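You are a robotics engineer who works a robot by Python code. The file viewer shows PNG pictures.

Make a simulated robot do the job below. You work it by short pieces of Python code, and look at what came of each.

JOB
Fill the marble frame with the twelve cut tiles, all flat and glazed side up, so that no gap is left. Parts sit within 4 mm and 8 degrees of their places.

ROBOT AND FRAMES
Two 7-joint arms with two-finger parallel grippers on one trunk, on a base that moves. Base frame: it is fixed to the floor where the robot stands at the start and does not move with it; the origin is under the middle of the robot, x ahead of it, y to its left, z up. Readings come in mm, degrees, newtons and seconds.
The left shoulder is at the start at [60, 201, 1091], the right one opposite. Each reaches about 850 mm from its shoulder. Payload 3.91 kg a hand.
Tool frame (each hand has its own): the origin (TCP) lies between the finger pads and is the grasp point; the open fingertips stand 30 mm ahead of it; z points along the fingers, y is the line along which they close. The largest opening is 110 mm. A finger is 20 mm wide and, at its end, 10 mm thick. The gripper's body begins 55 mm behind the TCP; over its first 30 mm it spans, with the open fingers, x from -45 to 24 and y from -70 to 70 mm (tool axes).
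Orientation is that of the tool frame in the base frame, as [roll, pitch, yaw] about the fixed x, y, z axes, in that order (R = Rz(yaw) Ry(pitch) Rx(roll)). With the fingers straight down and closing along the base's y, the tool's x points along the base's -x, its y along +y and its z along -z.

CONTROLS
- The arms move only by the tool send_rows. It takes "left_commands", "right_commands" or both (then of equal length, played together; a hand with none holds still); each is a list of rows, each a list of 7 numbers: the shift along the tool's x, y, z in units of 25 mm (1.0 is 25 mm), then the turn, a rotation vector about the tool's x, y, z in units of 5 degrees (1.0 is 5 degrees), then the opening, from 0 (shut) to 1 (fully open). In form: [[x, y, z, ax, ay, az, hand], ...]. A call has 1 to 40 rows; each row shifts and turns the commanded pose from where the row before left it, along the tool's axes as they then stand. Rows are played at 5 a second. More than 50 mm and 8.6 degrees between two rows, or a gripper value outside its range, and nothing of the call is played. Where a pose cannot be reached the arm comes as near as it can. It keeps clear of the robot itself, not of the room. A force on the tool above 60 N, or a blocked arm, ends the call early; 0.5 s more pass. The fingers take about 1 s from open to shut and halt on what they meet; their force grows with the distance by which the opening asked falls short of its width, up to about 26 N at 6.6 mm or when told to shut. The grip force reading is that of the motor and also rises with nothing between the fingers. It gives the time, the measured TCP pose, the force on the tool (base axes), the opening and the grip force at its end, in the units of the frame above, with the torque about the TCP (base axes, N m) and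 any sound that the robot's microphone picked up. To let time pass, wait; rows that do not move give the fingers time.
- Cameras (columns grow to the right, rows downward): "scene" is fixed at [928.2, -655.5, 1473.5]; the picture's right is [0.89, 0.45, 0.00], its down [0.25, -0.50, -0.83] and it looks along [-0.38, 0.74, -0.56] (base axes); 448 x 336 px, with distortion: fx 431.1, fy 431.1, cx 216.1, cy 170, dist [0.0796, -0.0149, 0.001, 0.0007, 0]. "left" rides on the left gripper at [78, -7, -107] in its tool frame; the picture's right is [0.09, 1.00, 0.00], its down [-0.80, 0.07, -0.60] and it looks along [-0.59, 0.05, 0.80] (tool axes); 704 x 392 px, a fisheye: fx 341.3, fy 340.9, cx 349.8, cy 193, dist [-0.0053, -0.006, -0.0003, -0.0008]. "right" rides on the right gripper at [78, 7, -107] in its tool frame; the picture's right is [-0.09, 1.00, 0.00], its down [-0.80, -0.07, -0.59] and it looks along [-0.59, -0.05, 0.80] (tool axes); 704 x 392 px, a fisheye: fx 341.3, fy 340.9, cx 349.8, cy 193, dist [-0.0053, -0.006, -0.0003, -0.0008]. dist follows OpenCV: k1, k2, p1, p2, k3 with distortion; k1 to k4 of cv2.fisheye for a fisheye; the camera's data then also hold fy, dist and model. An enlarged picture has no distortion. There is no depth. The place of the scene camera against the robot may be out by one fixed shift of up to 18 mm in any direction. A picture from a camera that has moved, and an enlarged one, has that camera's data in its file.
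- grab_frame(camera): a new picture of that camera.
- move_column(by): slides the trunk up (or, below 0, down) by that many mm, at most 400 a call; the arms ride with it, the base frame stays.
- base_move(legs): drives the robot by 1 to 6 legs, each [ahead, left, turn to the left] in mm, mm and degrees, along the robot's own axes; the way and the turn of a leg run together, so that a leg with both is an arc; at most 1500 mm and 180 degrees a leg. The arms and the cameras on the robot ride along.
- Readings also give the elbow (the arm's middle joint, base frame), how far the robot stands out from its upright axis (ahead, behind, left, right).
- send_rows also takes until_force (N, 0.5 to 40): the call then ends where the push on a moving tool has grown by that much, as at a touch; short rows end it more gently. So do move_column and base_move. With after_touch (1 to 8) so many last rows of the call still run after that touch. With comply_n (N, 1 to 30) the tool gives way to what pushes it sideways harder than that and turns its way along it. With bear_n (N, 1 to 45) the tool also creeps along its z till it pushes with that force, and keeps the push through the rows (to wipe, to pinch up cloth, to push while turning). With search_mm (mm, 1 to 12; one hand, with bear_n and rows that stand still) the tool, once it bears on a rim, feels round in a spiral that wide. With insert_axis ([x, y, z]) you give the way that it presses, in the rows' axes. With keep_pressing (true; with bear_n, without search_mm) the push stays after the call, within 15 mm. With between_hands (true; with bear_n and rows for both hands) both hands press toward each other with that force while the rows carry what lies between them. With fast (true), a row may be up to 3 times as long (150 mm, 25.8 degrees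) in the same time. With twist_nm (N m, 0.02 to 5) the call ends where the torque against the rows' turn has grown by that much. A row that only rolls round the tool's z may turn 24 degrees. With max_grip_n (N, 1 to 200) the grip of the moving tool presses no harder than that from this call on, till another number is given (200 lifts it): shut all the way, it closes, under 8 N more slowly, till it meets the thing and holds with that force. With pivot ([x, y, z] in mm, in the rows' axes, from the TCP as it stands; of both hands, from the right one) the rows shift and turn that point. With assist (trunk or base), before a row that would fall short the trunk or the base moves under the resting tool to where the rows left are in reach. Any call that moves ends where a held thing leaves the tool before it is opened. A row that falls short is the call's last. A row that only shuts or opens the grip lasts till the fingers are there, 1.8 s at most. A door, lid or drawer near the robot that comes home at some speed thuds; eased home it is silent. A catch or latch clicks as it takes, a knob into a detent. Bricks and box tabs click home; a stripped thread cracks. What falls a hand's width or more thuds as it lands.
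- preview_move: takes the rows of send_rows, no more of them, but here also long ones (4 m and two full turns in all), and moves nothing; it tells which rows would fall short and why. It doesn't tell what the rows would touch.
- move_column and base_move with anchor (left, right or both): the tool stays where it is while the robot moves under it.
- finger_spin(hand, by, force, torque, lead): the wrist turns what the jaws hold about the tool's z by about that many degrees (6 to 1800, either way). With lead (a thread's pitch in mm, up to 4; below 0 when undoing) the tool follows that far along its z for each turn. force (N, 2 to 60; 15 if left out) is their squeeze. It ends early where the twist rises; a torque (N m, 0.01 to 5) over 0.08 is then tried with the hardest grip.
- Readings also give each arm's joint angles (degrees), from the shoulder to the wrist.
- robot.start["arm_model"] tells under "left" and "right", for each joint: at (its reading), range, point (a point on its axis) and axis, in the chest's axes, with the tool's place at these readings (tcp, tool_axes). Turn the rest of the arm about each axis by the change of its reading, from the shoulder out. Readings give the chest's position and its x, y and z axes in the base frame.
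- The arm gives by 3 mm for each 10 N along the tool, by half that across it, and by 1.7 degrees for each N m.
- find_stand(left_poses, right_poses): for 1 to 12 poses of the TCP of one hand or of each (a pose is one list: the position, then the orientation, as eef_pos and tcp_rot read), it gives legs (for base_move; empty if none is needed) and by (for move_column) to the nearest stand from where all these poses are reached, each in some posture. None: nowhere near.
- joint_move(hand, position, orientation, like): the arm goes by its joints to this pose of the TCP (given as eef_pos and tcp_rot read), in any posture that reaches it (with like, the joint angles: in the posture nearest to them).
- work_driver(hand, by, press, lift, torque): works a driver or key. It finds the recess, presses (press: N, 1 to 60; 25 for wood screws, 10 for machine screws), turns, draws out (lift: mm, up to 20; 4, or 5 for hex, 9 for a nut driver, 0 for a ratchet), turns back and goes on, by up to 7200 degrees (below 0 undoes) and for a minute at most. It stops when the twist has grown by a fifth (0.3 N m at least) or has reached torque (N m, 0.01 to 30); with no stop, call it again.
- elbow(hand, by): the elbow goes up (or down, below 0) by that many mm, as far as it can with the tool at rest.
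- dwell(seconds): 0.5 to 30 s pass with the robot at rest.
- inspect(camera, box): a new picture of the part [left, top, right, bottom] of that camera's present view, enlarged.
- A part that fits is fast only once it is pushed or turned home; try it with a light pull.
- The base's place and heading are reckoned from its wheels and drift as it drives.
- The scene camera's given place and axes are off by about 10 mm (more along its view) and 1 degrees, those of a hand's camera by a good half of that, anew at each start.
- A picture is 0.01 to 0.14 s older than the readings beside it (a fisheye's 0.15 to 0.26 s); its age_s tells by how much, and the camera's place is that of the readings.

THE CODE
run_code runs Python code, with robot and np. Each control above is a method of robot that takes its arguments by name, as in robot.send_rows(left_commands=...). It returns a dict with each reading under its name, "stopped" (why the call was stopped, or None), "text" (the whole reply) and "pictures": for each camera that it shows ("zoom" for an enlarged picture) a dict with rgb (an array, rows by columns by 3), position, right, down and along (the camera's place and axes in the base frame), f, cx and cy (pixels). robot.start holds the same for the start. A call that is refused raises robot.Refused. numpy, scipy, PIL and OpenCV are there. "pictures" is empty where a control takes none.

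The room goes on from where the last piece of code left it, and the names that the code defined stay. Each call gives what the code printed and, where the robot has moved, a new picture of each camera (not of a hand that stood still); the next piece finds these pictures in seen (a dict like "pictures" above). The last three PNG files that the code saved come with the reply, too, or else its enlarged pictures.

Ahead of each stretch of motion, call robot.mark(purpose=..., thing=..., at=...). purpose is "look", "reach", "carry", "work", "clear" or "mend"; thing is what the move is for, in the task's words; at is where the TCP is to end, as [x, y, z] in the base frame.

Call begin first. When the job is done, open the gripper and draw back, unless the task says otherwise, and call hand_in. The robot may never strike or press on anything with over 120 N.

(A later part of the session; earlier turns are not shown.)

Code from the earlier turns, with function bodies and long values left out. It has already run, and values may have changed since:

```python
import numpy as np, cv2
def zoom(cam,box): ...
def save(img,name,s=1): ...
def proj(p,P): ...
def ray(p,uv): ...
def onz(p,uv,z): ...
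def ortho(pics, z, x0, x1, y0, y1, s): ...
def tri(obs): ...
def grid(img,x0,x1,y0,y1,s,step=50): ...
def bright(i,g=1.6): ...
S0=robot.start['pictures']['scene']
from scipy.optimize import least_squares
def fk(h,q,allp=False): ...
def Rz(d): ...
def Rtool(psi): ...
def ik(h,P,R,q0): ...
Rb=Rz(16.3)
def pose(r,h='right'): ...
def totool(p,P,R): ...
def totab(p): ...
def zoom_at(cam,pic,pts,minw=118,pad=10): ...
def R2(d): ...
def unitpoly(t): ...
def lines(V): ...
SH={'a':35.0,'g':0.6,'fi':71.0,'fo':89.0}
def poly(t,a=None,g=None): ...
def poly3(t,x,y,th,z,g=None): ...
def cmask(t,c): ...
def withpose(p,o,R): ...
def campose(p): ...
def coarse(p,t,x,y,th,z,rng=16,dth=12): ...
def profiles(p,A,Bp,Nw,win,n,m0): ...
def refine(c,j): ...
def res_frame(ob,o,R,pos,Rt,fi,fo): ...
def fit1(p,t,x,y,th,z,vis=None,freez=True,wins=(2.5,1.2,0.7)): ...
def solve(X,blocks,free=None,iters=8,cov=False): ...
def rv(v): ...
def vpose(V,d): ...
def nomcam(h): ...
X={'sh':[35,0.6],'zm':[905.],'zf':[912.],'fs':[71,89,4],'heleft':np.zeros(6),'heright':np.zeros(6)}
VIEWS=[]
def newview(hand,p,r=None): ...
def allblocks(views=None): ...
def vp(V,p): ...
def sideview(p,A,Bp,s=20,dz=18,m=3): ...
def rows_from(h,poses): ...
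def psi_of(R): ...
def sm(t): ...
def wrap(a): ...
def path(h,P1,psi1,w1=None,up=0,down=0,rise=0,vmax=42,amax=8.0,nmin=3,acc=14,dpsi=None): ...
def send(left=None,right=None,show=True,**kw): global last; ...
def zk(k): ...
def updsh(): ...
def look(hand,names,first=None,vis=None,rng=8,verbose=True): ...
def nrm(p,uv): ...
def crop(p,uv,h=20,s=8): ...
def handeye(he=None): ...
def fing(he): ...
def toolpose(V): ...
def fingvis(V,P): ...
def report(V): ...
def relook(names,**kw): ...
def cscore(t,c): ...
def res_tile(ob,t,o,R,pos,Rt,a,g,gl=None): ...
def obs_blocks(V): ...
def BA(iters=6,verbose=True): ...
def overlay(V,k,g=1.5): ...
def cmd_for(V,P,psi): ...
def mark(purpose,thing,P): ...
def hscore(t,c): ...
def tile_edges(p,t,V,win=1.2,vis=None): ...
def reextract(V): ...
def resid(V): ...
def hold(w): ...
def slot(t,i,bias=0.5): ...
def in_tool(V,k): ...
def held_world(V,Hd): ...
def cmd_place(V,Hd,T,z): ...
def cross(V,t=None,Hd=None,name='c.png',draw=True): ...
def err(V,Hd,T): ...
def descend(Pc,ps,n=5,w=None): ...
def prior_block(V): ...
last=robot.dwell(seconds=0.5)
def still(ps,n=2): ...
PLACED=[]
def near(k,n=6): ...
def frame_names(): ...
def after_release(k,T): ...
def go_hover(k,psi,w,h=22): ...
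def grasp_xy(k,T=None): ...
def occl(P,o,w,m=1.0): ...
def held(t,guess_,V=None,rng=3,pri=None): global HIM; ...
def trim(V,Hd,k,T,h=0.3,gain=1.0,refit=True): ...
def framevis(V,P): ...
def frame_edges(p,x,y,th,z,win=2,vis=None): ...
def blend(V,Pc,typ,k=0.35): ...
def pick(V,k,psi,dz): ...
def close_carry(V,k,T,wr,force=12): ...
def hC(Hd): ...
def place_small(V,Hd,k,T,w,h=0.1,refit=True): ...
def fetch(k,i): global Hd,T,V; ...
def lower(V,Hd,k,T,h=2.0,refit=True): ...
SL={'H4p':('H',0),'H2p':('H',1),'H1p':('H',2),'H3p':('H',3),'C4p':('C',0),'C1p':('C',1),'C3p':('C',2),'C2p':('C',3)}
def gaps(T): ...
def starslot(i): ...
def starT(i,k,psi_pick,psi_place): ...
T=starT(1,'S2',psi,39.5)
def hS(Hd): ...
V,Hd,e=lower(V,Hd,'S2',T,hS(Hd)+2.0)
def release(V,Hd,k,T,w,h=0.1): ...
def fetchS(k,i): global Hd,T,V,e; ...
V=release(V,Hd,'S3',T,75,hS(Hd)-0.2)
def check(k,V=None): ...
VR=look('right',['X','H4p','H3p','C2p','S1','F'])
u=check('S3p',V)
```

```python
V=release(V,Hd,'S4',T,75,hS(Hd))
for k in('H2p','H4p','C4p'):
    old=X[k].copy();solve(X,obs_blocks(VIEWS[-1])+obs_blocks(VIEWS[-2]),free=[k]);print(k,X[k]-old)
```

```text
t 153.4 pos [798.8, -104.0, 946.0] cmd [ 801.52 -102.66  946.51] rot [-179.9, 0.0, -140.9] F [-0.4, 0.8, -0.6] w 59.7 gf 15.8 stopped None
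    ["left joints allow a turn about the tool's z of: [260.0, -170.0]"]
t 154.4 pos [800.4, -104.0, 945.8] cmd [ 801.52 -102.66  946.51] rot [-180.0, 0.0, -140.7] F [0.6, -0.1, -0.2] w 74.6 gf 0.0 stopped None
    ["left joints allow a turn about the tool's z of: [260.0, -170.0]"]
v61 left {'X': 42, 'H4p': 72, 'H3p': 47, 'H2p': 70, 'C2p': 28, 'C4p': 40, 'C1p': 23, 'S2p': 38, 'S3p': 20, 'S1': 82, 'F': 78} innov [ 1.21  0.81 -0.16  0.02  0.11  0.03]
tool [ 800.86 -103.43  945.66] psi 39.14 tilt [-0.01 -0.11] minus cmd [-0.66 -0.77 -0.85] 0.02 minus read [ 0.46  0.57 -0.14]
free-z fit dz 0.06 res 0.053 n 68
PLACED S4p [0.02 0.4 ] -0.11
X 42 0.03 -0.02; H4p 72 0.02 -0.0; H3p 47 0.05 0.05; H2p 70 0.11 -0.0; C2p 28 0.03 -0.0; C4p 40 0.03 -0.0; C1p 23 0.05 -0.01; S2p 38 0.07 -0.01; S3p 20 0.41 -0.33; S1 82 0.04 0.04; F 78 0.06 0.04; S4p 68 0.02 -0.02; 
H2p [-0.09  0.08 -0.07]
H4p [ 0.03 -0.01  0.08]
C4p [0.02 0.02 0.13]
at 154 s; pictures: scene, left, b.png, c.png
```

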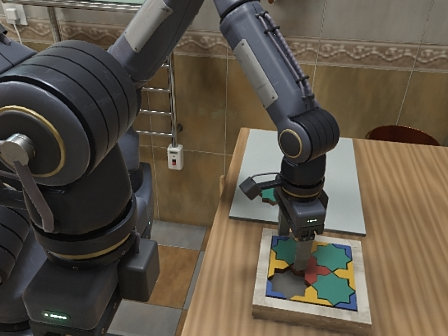

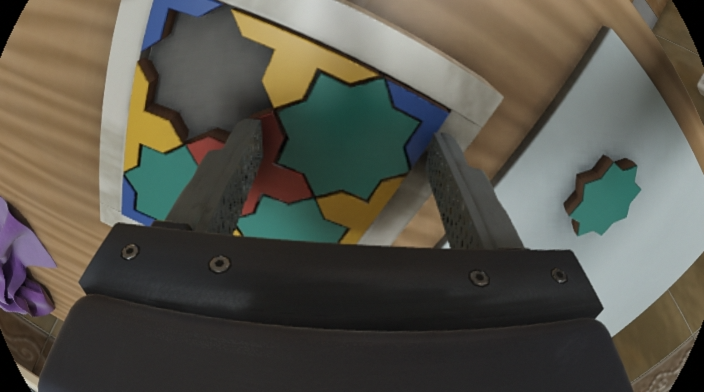

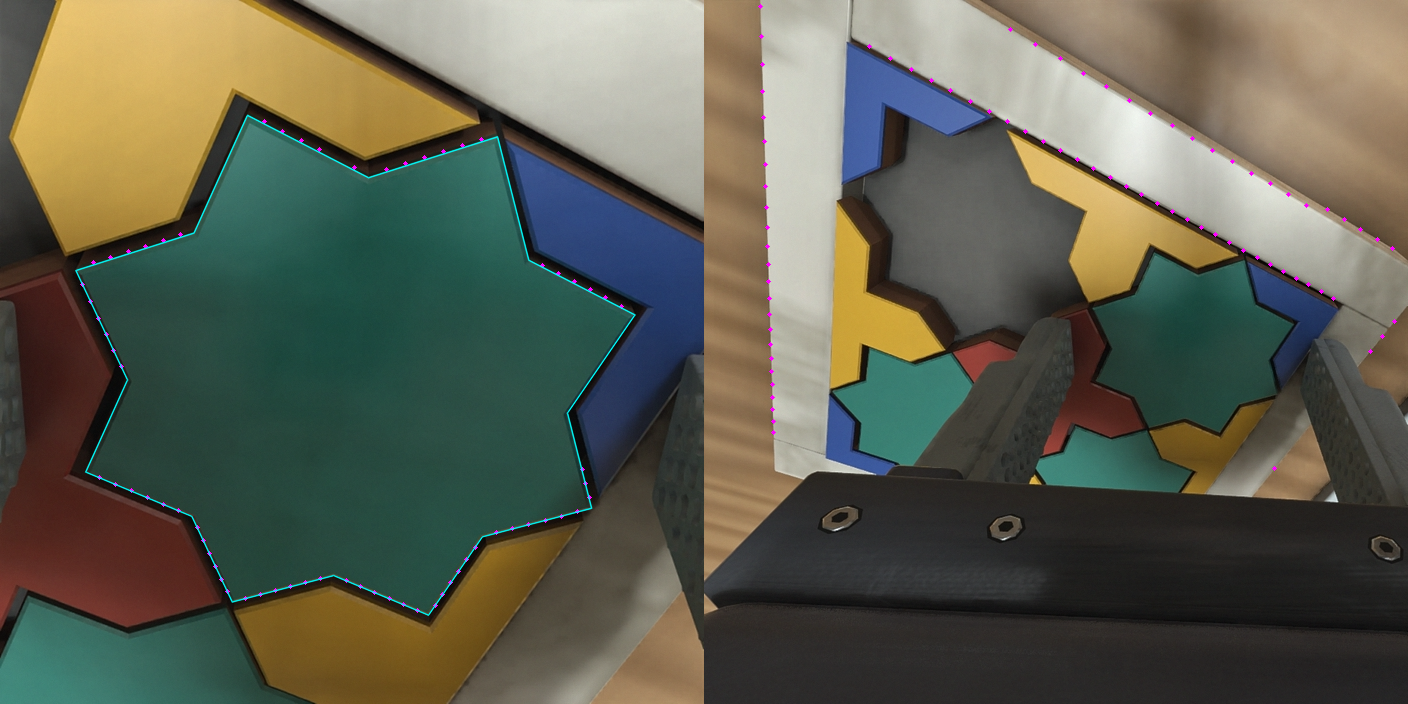

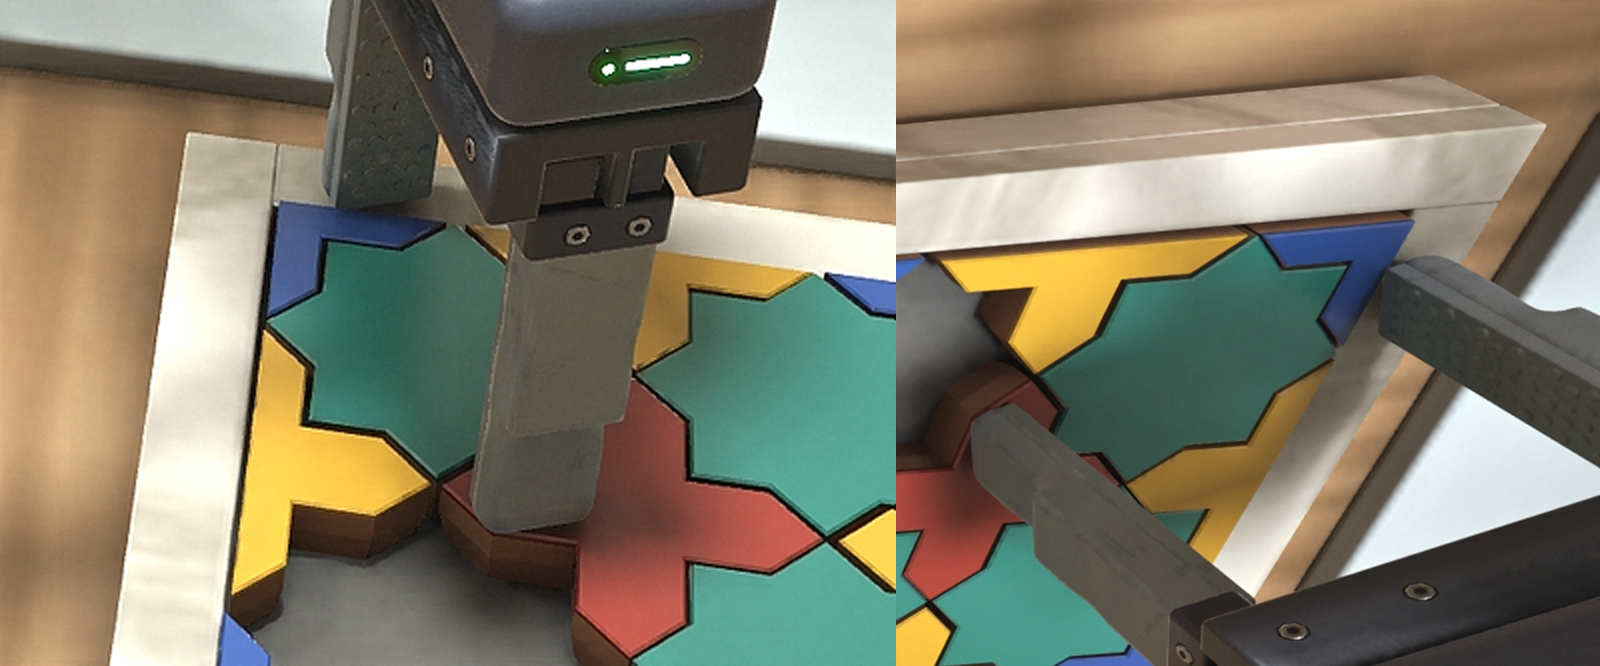

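```python
X['S3p']=X['S3p']+[-0.35,-0.39,-0.06];FOFF=np.array([-0.6,-1.0,-0.35]);MOFF=np.array([-0.1,-0.9,-0.5])
fetchS('S1',0)
```

```text
t 156.7 pos [705.8, 55.0, 953.4] cmd [707.6   56.31 955.22] rot [180.0, 0.1, -139.1] F [0.2, 0.3, 0.2] w 74.6 gf 0.0 stopped None
    ["left joints allow a turn about the tool's z of: [240.0, -200.0]"]
v62 left {'S1': 72} innov [ 0.16  0.62  0.48  0.05 -0.03  0.02]
tool [705.88  55.58 954.22] psi 40.9 tilt [-0.05  0.09] minus cmd [-1.71 -0.74 -1.  ] -0.18 minus read [0.08 0.58 0.82]
S1 72 0.01 0.0; 
t 158.0 pos [707.6, 55.9, 929.9] cmd [708.26  57.16 930.22] rot [180.0, 0.1, -139.1] F [0.3, 0.0, 0.1] w 74.6 gf 0.0 stopped None
    ["left joints allow a turn about the tool's z of: [250.0, -200.0]"]
v63 left {'S1': 83} innov [ 0.45  0.45  0.4   0.04 -0.05  0.03]
tool [707.45  55.88 929.61] psi 40.82 tilt [0.05 0.1 ] minus cmd [-0.81 -1.27 -0.61] -0.44 minus read [-0.15 -0.02 -0.29]
grasp err (tool axes) [ 0.39 -0.23 -0.19] -0.26
pocket 0 [-0.06 -0.23] -0.16 min gap 1.15
t 159.4 pos [707.0, 56.7, 929.4] cmd [708.26  57.16 930.22] rot [-179.9, -0.2, -138.7] F [0.0, 0.7, 0.4] w 60.1 gf 17.4 stopped None
    ["left joints allow a turn about the tool's z of: [250.0, -200.0]"]
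held [  0.92  -0.11 -22.64 -26.48   0.03  -0.01] exp [  0.35   0.21 -22.24 -26.39] n [76] res 0.03 
t 162.1 pos [818.4, -171.7, 956.6] cmd [ 820.71 -170.89  958.08] rot [-179.8, 0.0, -140.2] F [0.4, -0.1, -0.7] w 60.0 gf 16.4 stopped None
    ["left joints allow a turn about the tool's z of: [270.0, -160.0]"]
v64 left {'X': 16, 'H4p': 48, 'C2p': 49, 'C4p': 46, 'S4p': 37, 'S2p': 19, 'F': 83} innov [ 0.43  0.67 -0.41  0.03 -0.04  0.05]
tool [ 819.3  -171.75  956.8 ] psi 39.72 tilt [ 0.11 -0.21] minus cmd [-1.41 -0.86 -1.28] -0.17 minus read [ 0.9  -0.05  0.2 ]
held [  1.08  -0.06 -22.64 -26.59   0.22  -0.3 ] exp [  0.92  -0.11 -22.64 -26.48] n [67, 30] res 0.038 0.244
ERR frame axes [-0.62  0.34] deg 0.27 height 15.97 tilt [-0.19 -0.14]
X 16 0.02 0.02; H4p 48 0.03 0.01; C2p 49 0.07 -0.07; C4p 46 0.09 0.02; S4p 37 0.08 0.07; S2p 19 0.4 0.03; F 83 0.13 0.01; 
ERR frame axes [-0.62  0.34] deg 0.27 height 15.97 tilt [-0.19 -0.14]
t 163.5 pos [819.8, -172.1, 948.5] cmd [ 820.92 -171.17  948.85] rot [-179.8, 0.0, -140.2] F [0.3, 0.3, -1.3] w 60.0 gf 16.4 stopped None
    ["left joints allow a turn about the tool's z of: [270.0, -160.0]"]
v65 left {'H4p': 48, 'C2p': 44, 'C4p': 44, 'S4p': 39, 'X': 15, 'F': 81} innov [ 0.48  0.32 -0.06  0.06  0.    0.  ]
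tool [ 820.31 -172.11  947.35] psi 39.73 tilt [ 0.14 -0.2 ] minus cmd [-0.6  -0.94 -1.49] 0.12 minus read [ 0.51 -0.01 -1.15]
held [  0.94  -0.12 -22.65 -26.31   0.04   0.22] exp [  1.08  -0.06 -22.64 -26.59] n [72, 30] res 0.016 0.089
ERR frame axes [ 0.15 -0.41] deg 0.28 height 6.8 tilt [0.05 0.31]
H4p 48 0.02 0.01; C2p 44 0.04 -0.04; C4p 44 0.06 0.03; S4p 39 0.44 0.09; X 15 0.05 0.05; F 81 0.11 0.03;
at 164 s; pictures: scene, left, a.png, b.png, c.png
```

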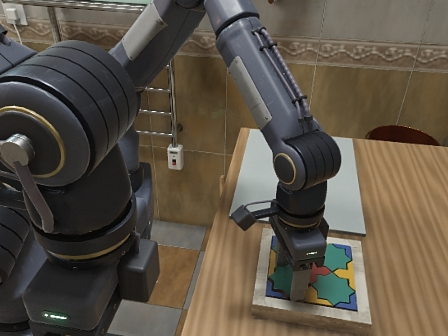

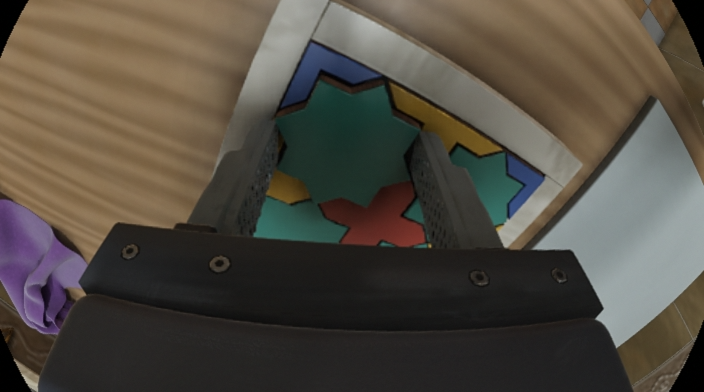

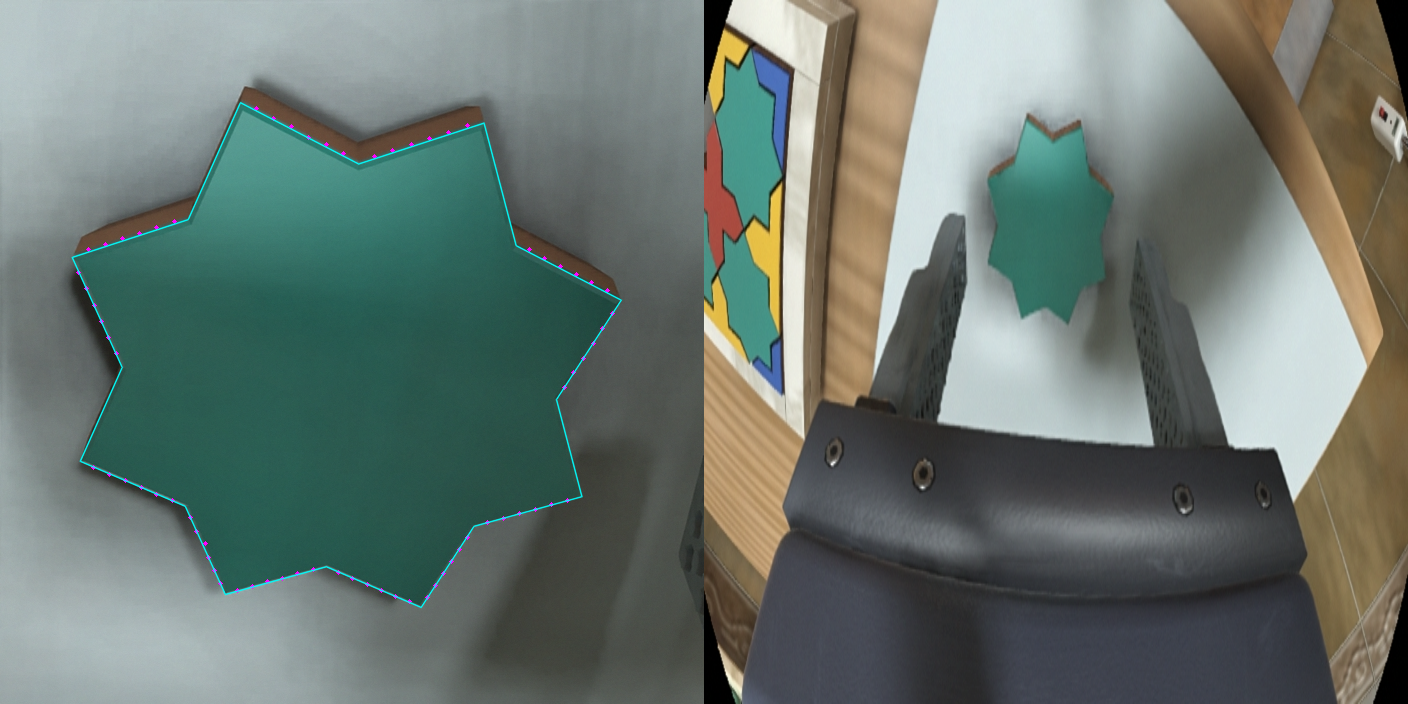

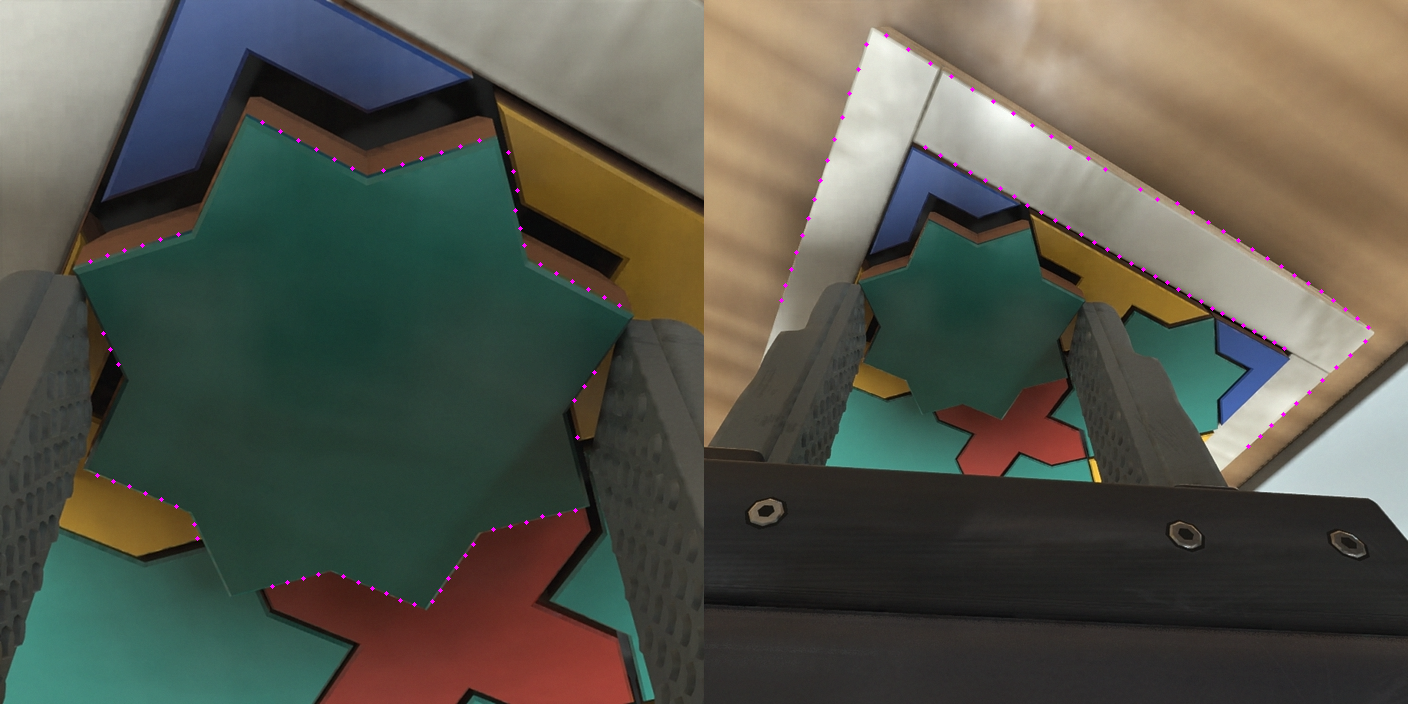

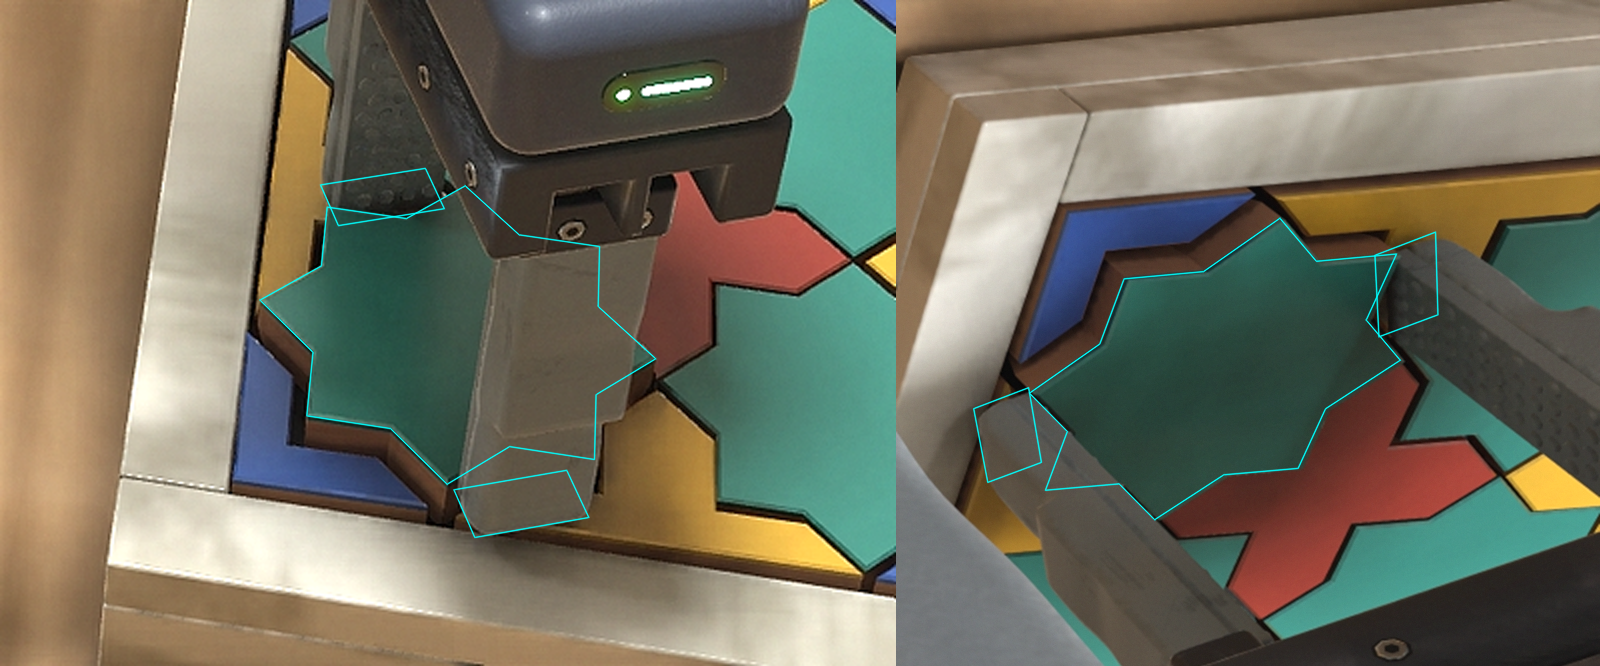

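```python
V=release(V,Hd,'S1',T,75,hS(Hd));check('S1p',V)
```

```text
t 164.1 pos [819.0, -171.3, 946.7] cmd [ 820.61 -170.79  947.19] rot [-179.7, 0.0, -140.7] F [-0.4, 0.2, -1.0] w 60.0 gf 17.5 stopped None
    ["left joints allow a turn about the tool's z of: [270.0, -160.0]"]
t 165.1 pos [819.1, -172.5, 945.8] cmd [ 820.61 -170.79  947.19] rot [-179.8, -0.1, -140.7] F [-1.0, -0.5, 0.6] w 75.5 gf 0.0 stopped None
    ["left joints allow a turn about the tool's z of: [270.0, -160.0]"]
v66 left {'X': 33, 'H4p': 41, 'H2p': 38, 'C2p': 35, 'C4p': 48, 'S2p': 20, 'S4p': 31, 'F': 69} innov [ 0.58  0.53 -0.14  0.03 -0.03 -0.03]
tool [ 819.46 -171.63  945.34] psi 39.27 tilt [ 0.02 -0.08] minus cmd [-1.15 -0.84 -1.85] -0.2 minus read [ 0.36  0.87 -0.46]
free-z fit dz -0.17 res 0.031 n 75
PLACED S1p [-0.77  0.35] -0.15
X 33 0.08 0.07; H4p 41 0.02 -0.0; H2p 38 0.06 -0.02; C2p 35 0.03 -0.03; C4p 48 0.04 0.04; S2p 20 0.28 -0.2; S4p 31 0.12 -0.06; F 69 0.08 0.01; S1p 75 0.04 -0.04; 
S1p shift [-0.17 -0.05 -0.07] dz 0.22 tilt [-0.36  0.18] n [35, 78, 83] res 0.11
at 165 s; pictures: scene, left, b.png, c.png
```

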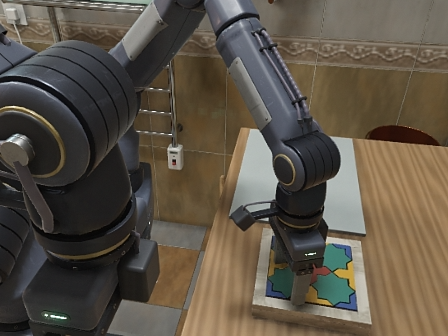

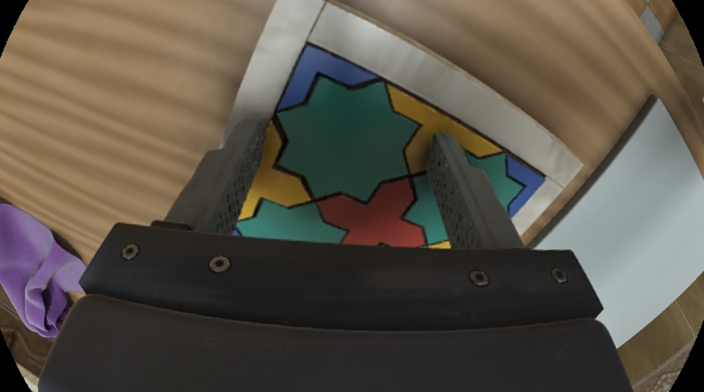

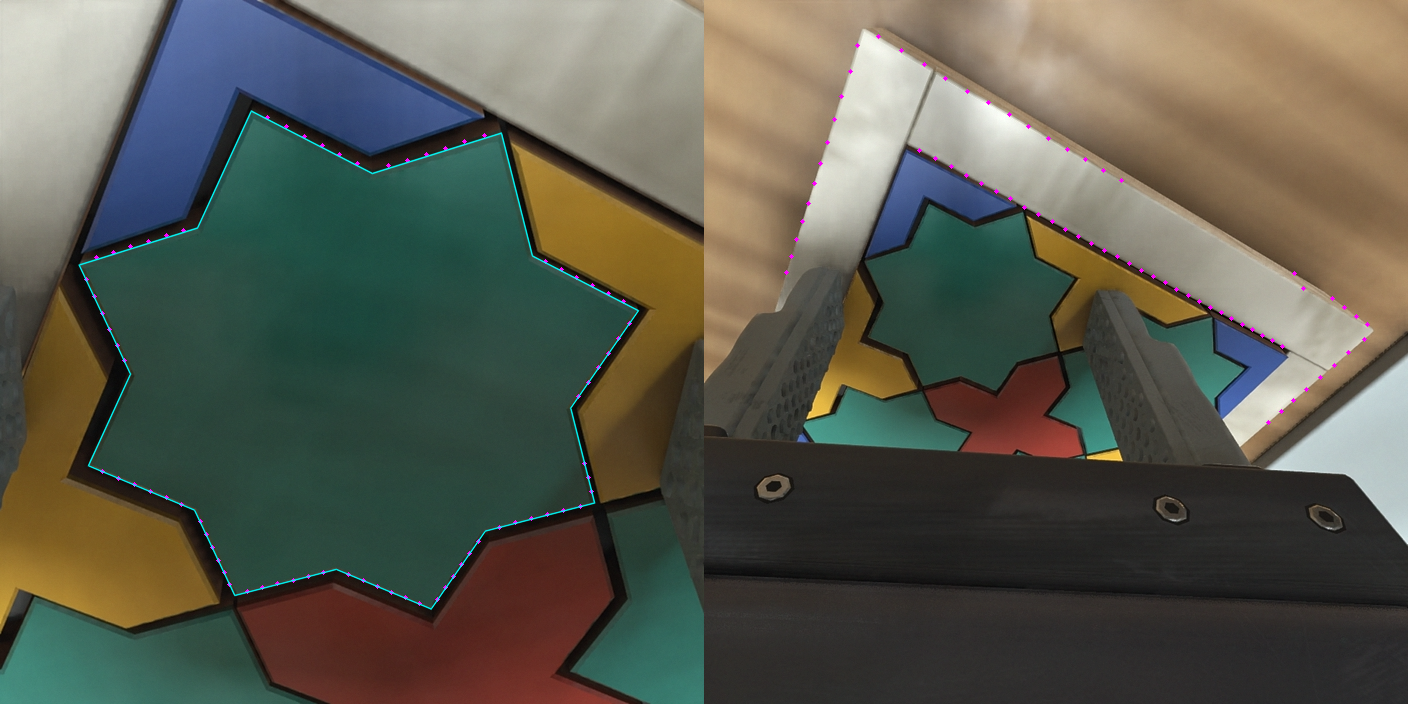

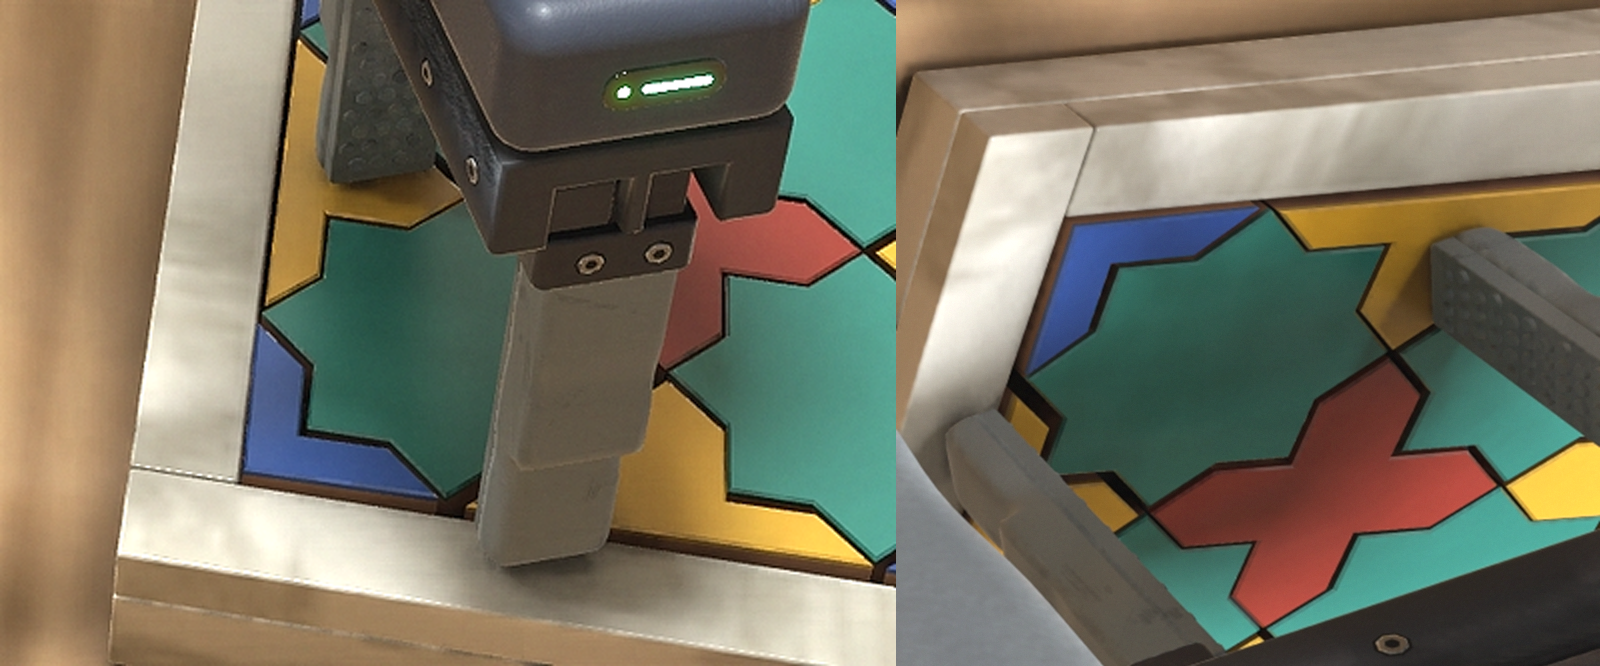

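```python
PE=Rb@[640,-345,1110];mark('clear','marble frame',PE)
send(still(path('left',PE,17,110,rise=15,up=40,acc=11)))
V=relook(['X','F']+[k for k in PLACED if k[0]!='S'],rng=5)
VR=look('right',['X','H4p','H3p','C2p','F'],rng=5)
SL.update({'S1p':('S',0),'S2p':('S',1),'S3p':('S',2),'S4p':('S',3)});check('X',V)
for k,(t,i) in SL.items():
    u=check(k,V);s_=slot(t,i,0);da=wrap(u[2]-s_[2]);da=(da+22.5)%45-22.5 if t=='S' else da
    print('     off its place',round(np.linalg.norm(u[:2]-s_[:2]),2),'mm',round(da,2),'deg')
A=zoom('scene',[245,222,380,335]);save(np.hstack([bright(V['pics']['F']['rgb'],1.3)[:666],cv2.resize(bright(A['rgb'],1.5),None,fx=2,fy=2,interpolation=cv2.INTER_CUBIC)]),'a.png')
```

```text
t 167.6 pos [710.2, -151.8, 1109.8] cmd [ 711.11 -151.51 1110.  ] rot [180.0, -0.1, -163.2] F [-0.4, 0.6, -0.3] w 110.0 gf 0.1 stopped None
    ["left joints allow a turn about the tool's z of: [260.0, -130.0]"]
v67 left {'H4p': 73, 'H1p': 66, 'C2p': 34, 'C3p': 50, 'C4p': 50, 'C1p': 50, 'F': 144} innov [ 0.75  0.01 -0.72 -0.12 -0.09  0.28]
tool [ 711.23 -152.03 1108.27] psi 17.17 tilt [-0.04 -0.11] minus cmd [ 0.12 -0.52 -1.73] 0.17 minus read [ 1.03 -0.23 -1.53]
v68 right {'X': 85, 'H4p': 45, 'H3p': 42, 'C2p': 43, 'F': 130} innov [-0.8   1.53  0.21  0.13 -0.02  0.06]
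X shift [-0.09 -0.17 -0.36] dz 0.35 tilt [ 0.46 -0.93] n [70, 79, 66] res 0.24
H4p shift [ 0.13 -0.36  0.05] dz 0.01 tilt [ 0.49 -0.97] n [66, 53, 70] res 0.14
     off its place 0.38 mm -0.2 deg
H2p shift [ 0.01 -0.25 -0.01] dz 0.14 tilt [ 0.08 -0.25] n [70, 39, 76] res 0.1
     off its place 0.92 mm 0.62 deg
H1p shift [0.05 0.14 0.11] dz -0.29 tilt [-0.34  0.73] n [72, 34, 70] res 0.13
     off its place 0.96 mm 0.14 deg
H3p shift [ 0.2   0.34 -0.23] dz -0.31 tilt [ 0.05 -0.13] n [43, 42, 76] res 0.12
     off its place 1.15 mm -0.63 deg
C4p shift [-0.03 -0.14 -0.35] dz 0.1 tilt [-0.02 -0.99] n [32, 50, 50] res 0.1
     off its place 0.98 mm 0.8 deg
C1p shift [ 0.06 -0.19 -0.14] dz 0.35 tilt [-0.76 -0.43] n [50, 0, 50] res 0.12
     off its place 0.6 mm -0.21 deg
C3p shift [ 0.01  0.54 -0.03] dz -0.47 tilt [-0.49  0.03] n [50, 49, 50] res 0.08
     off its place 0.63 mm -0.7 deg
C2p shift [ 0.21  0.83 -0.41] dz -0.82 tilt [-0.79 -1.  ] n [35, 50, 50] res 0.1
     off its place 1.1 mm -0.06 deg
S1p shift [-0.26 -0.11  0.22] dz 0.34 tilt [0.35 0.81] n [83, 84, 84] res 0.13
     off its place 1.11 mm -0.09 deg
S2p shift [-0.21 -0.08  0.47] dz 0.33 tilt [0.42 0.61] n [90, 50, 84] res 0.14
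     off its place 0.82 mm 0.49 deg
S3p shift [0.13 0.15 0.07] dz 0.56 tilt [0.46 0.58] n [73, 57, 86] res 0.14
     off its place 0.62 mm 0.22 deg
S4p shift [-0.21 -0.02  0.33] dz 0.41 tilt [0.85 0.4 ] n [76, 93, 84] res 0.16
     off its place 0.56 mm 0.05 deg
at 168 s; pictures: scene, left, a.png
```

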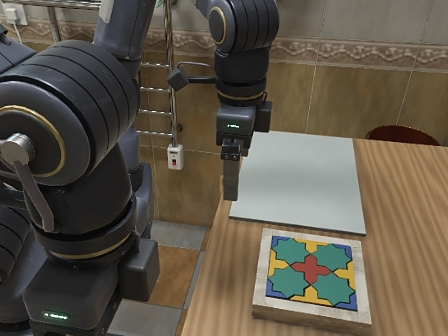

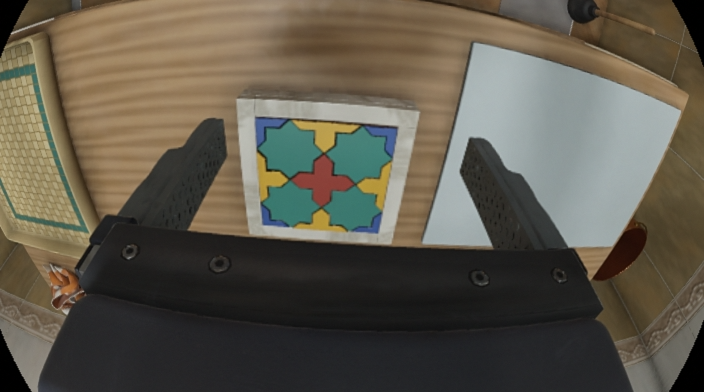

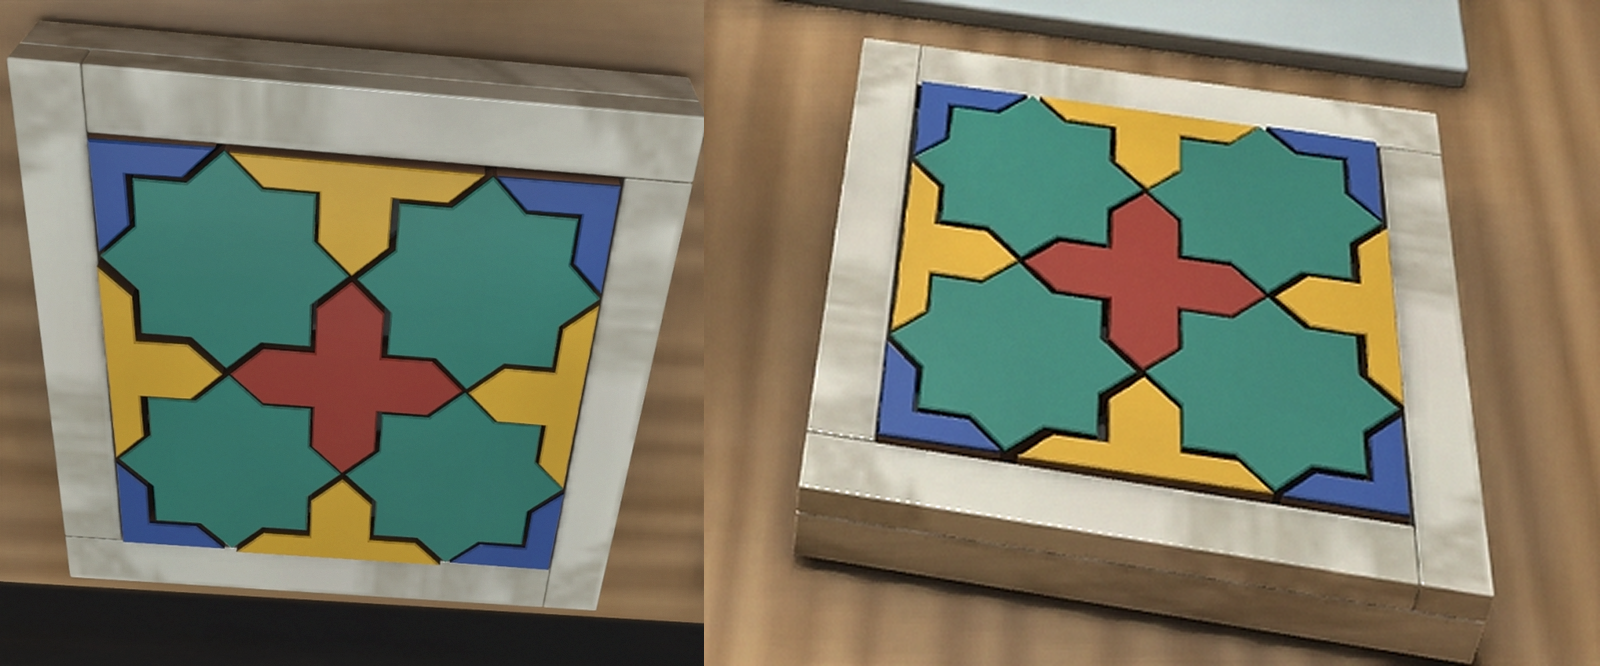

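Request:
hand_in()

```text
Handed in.
```

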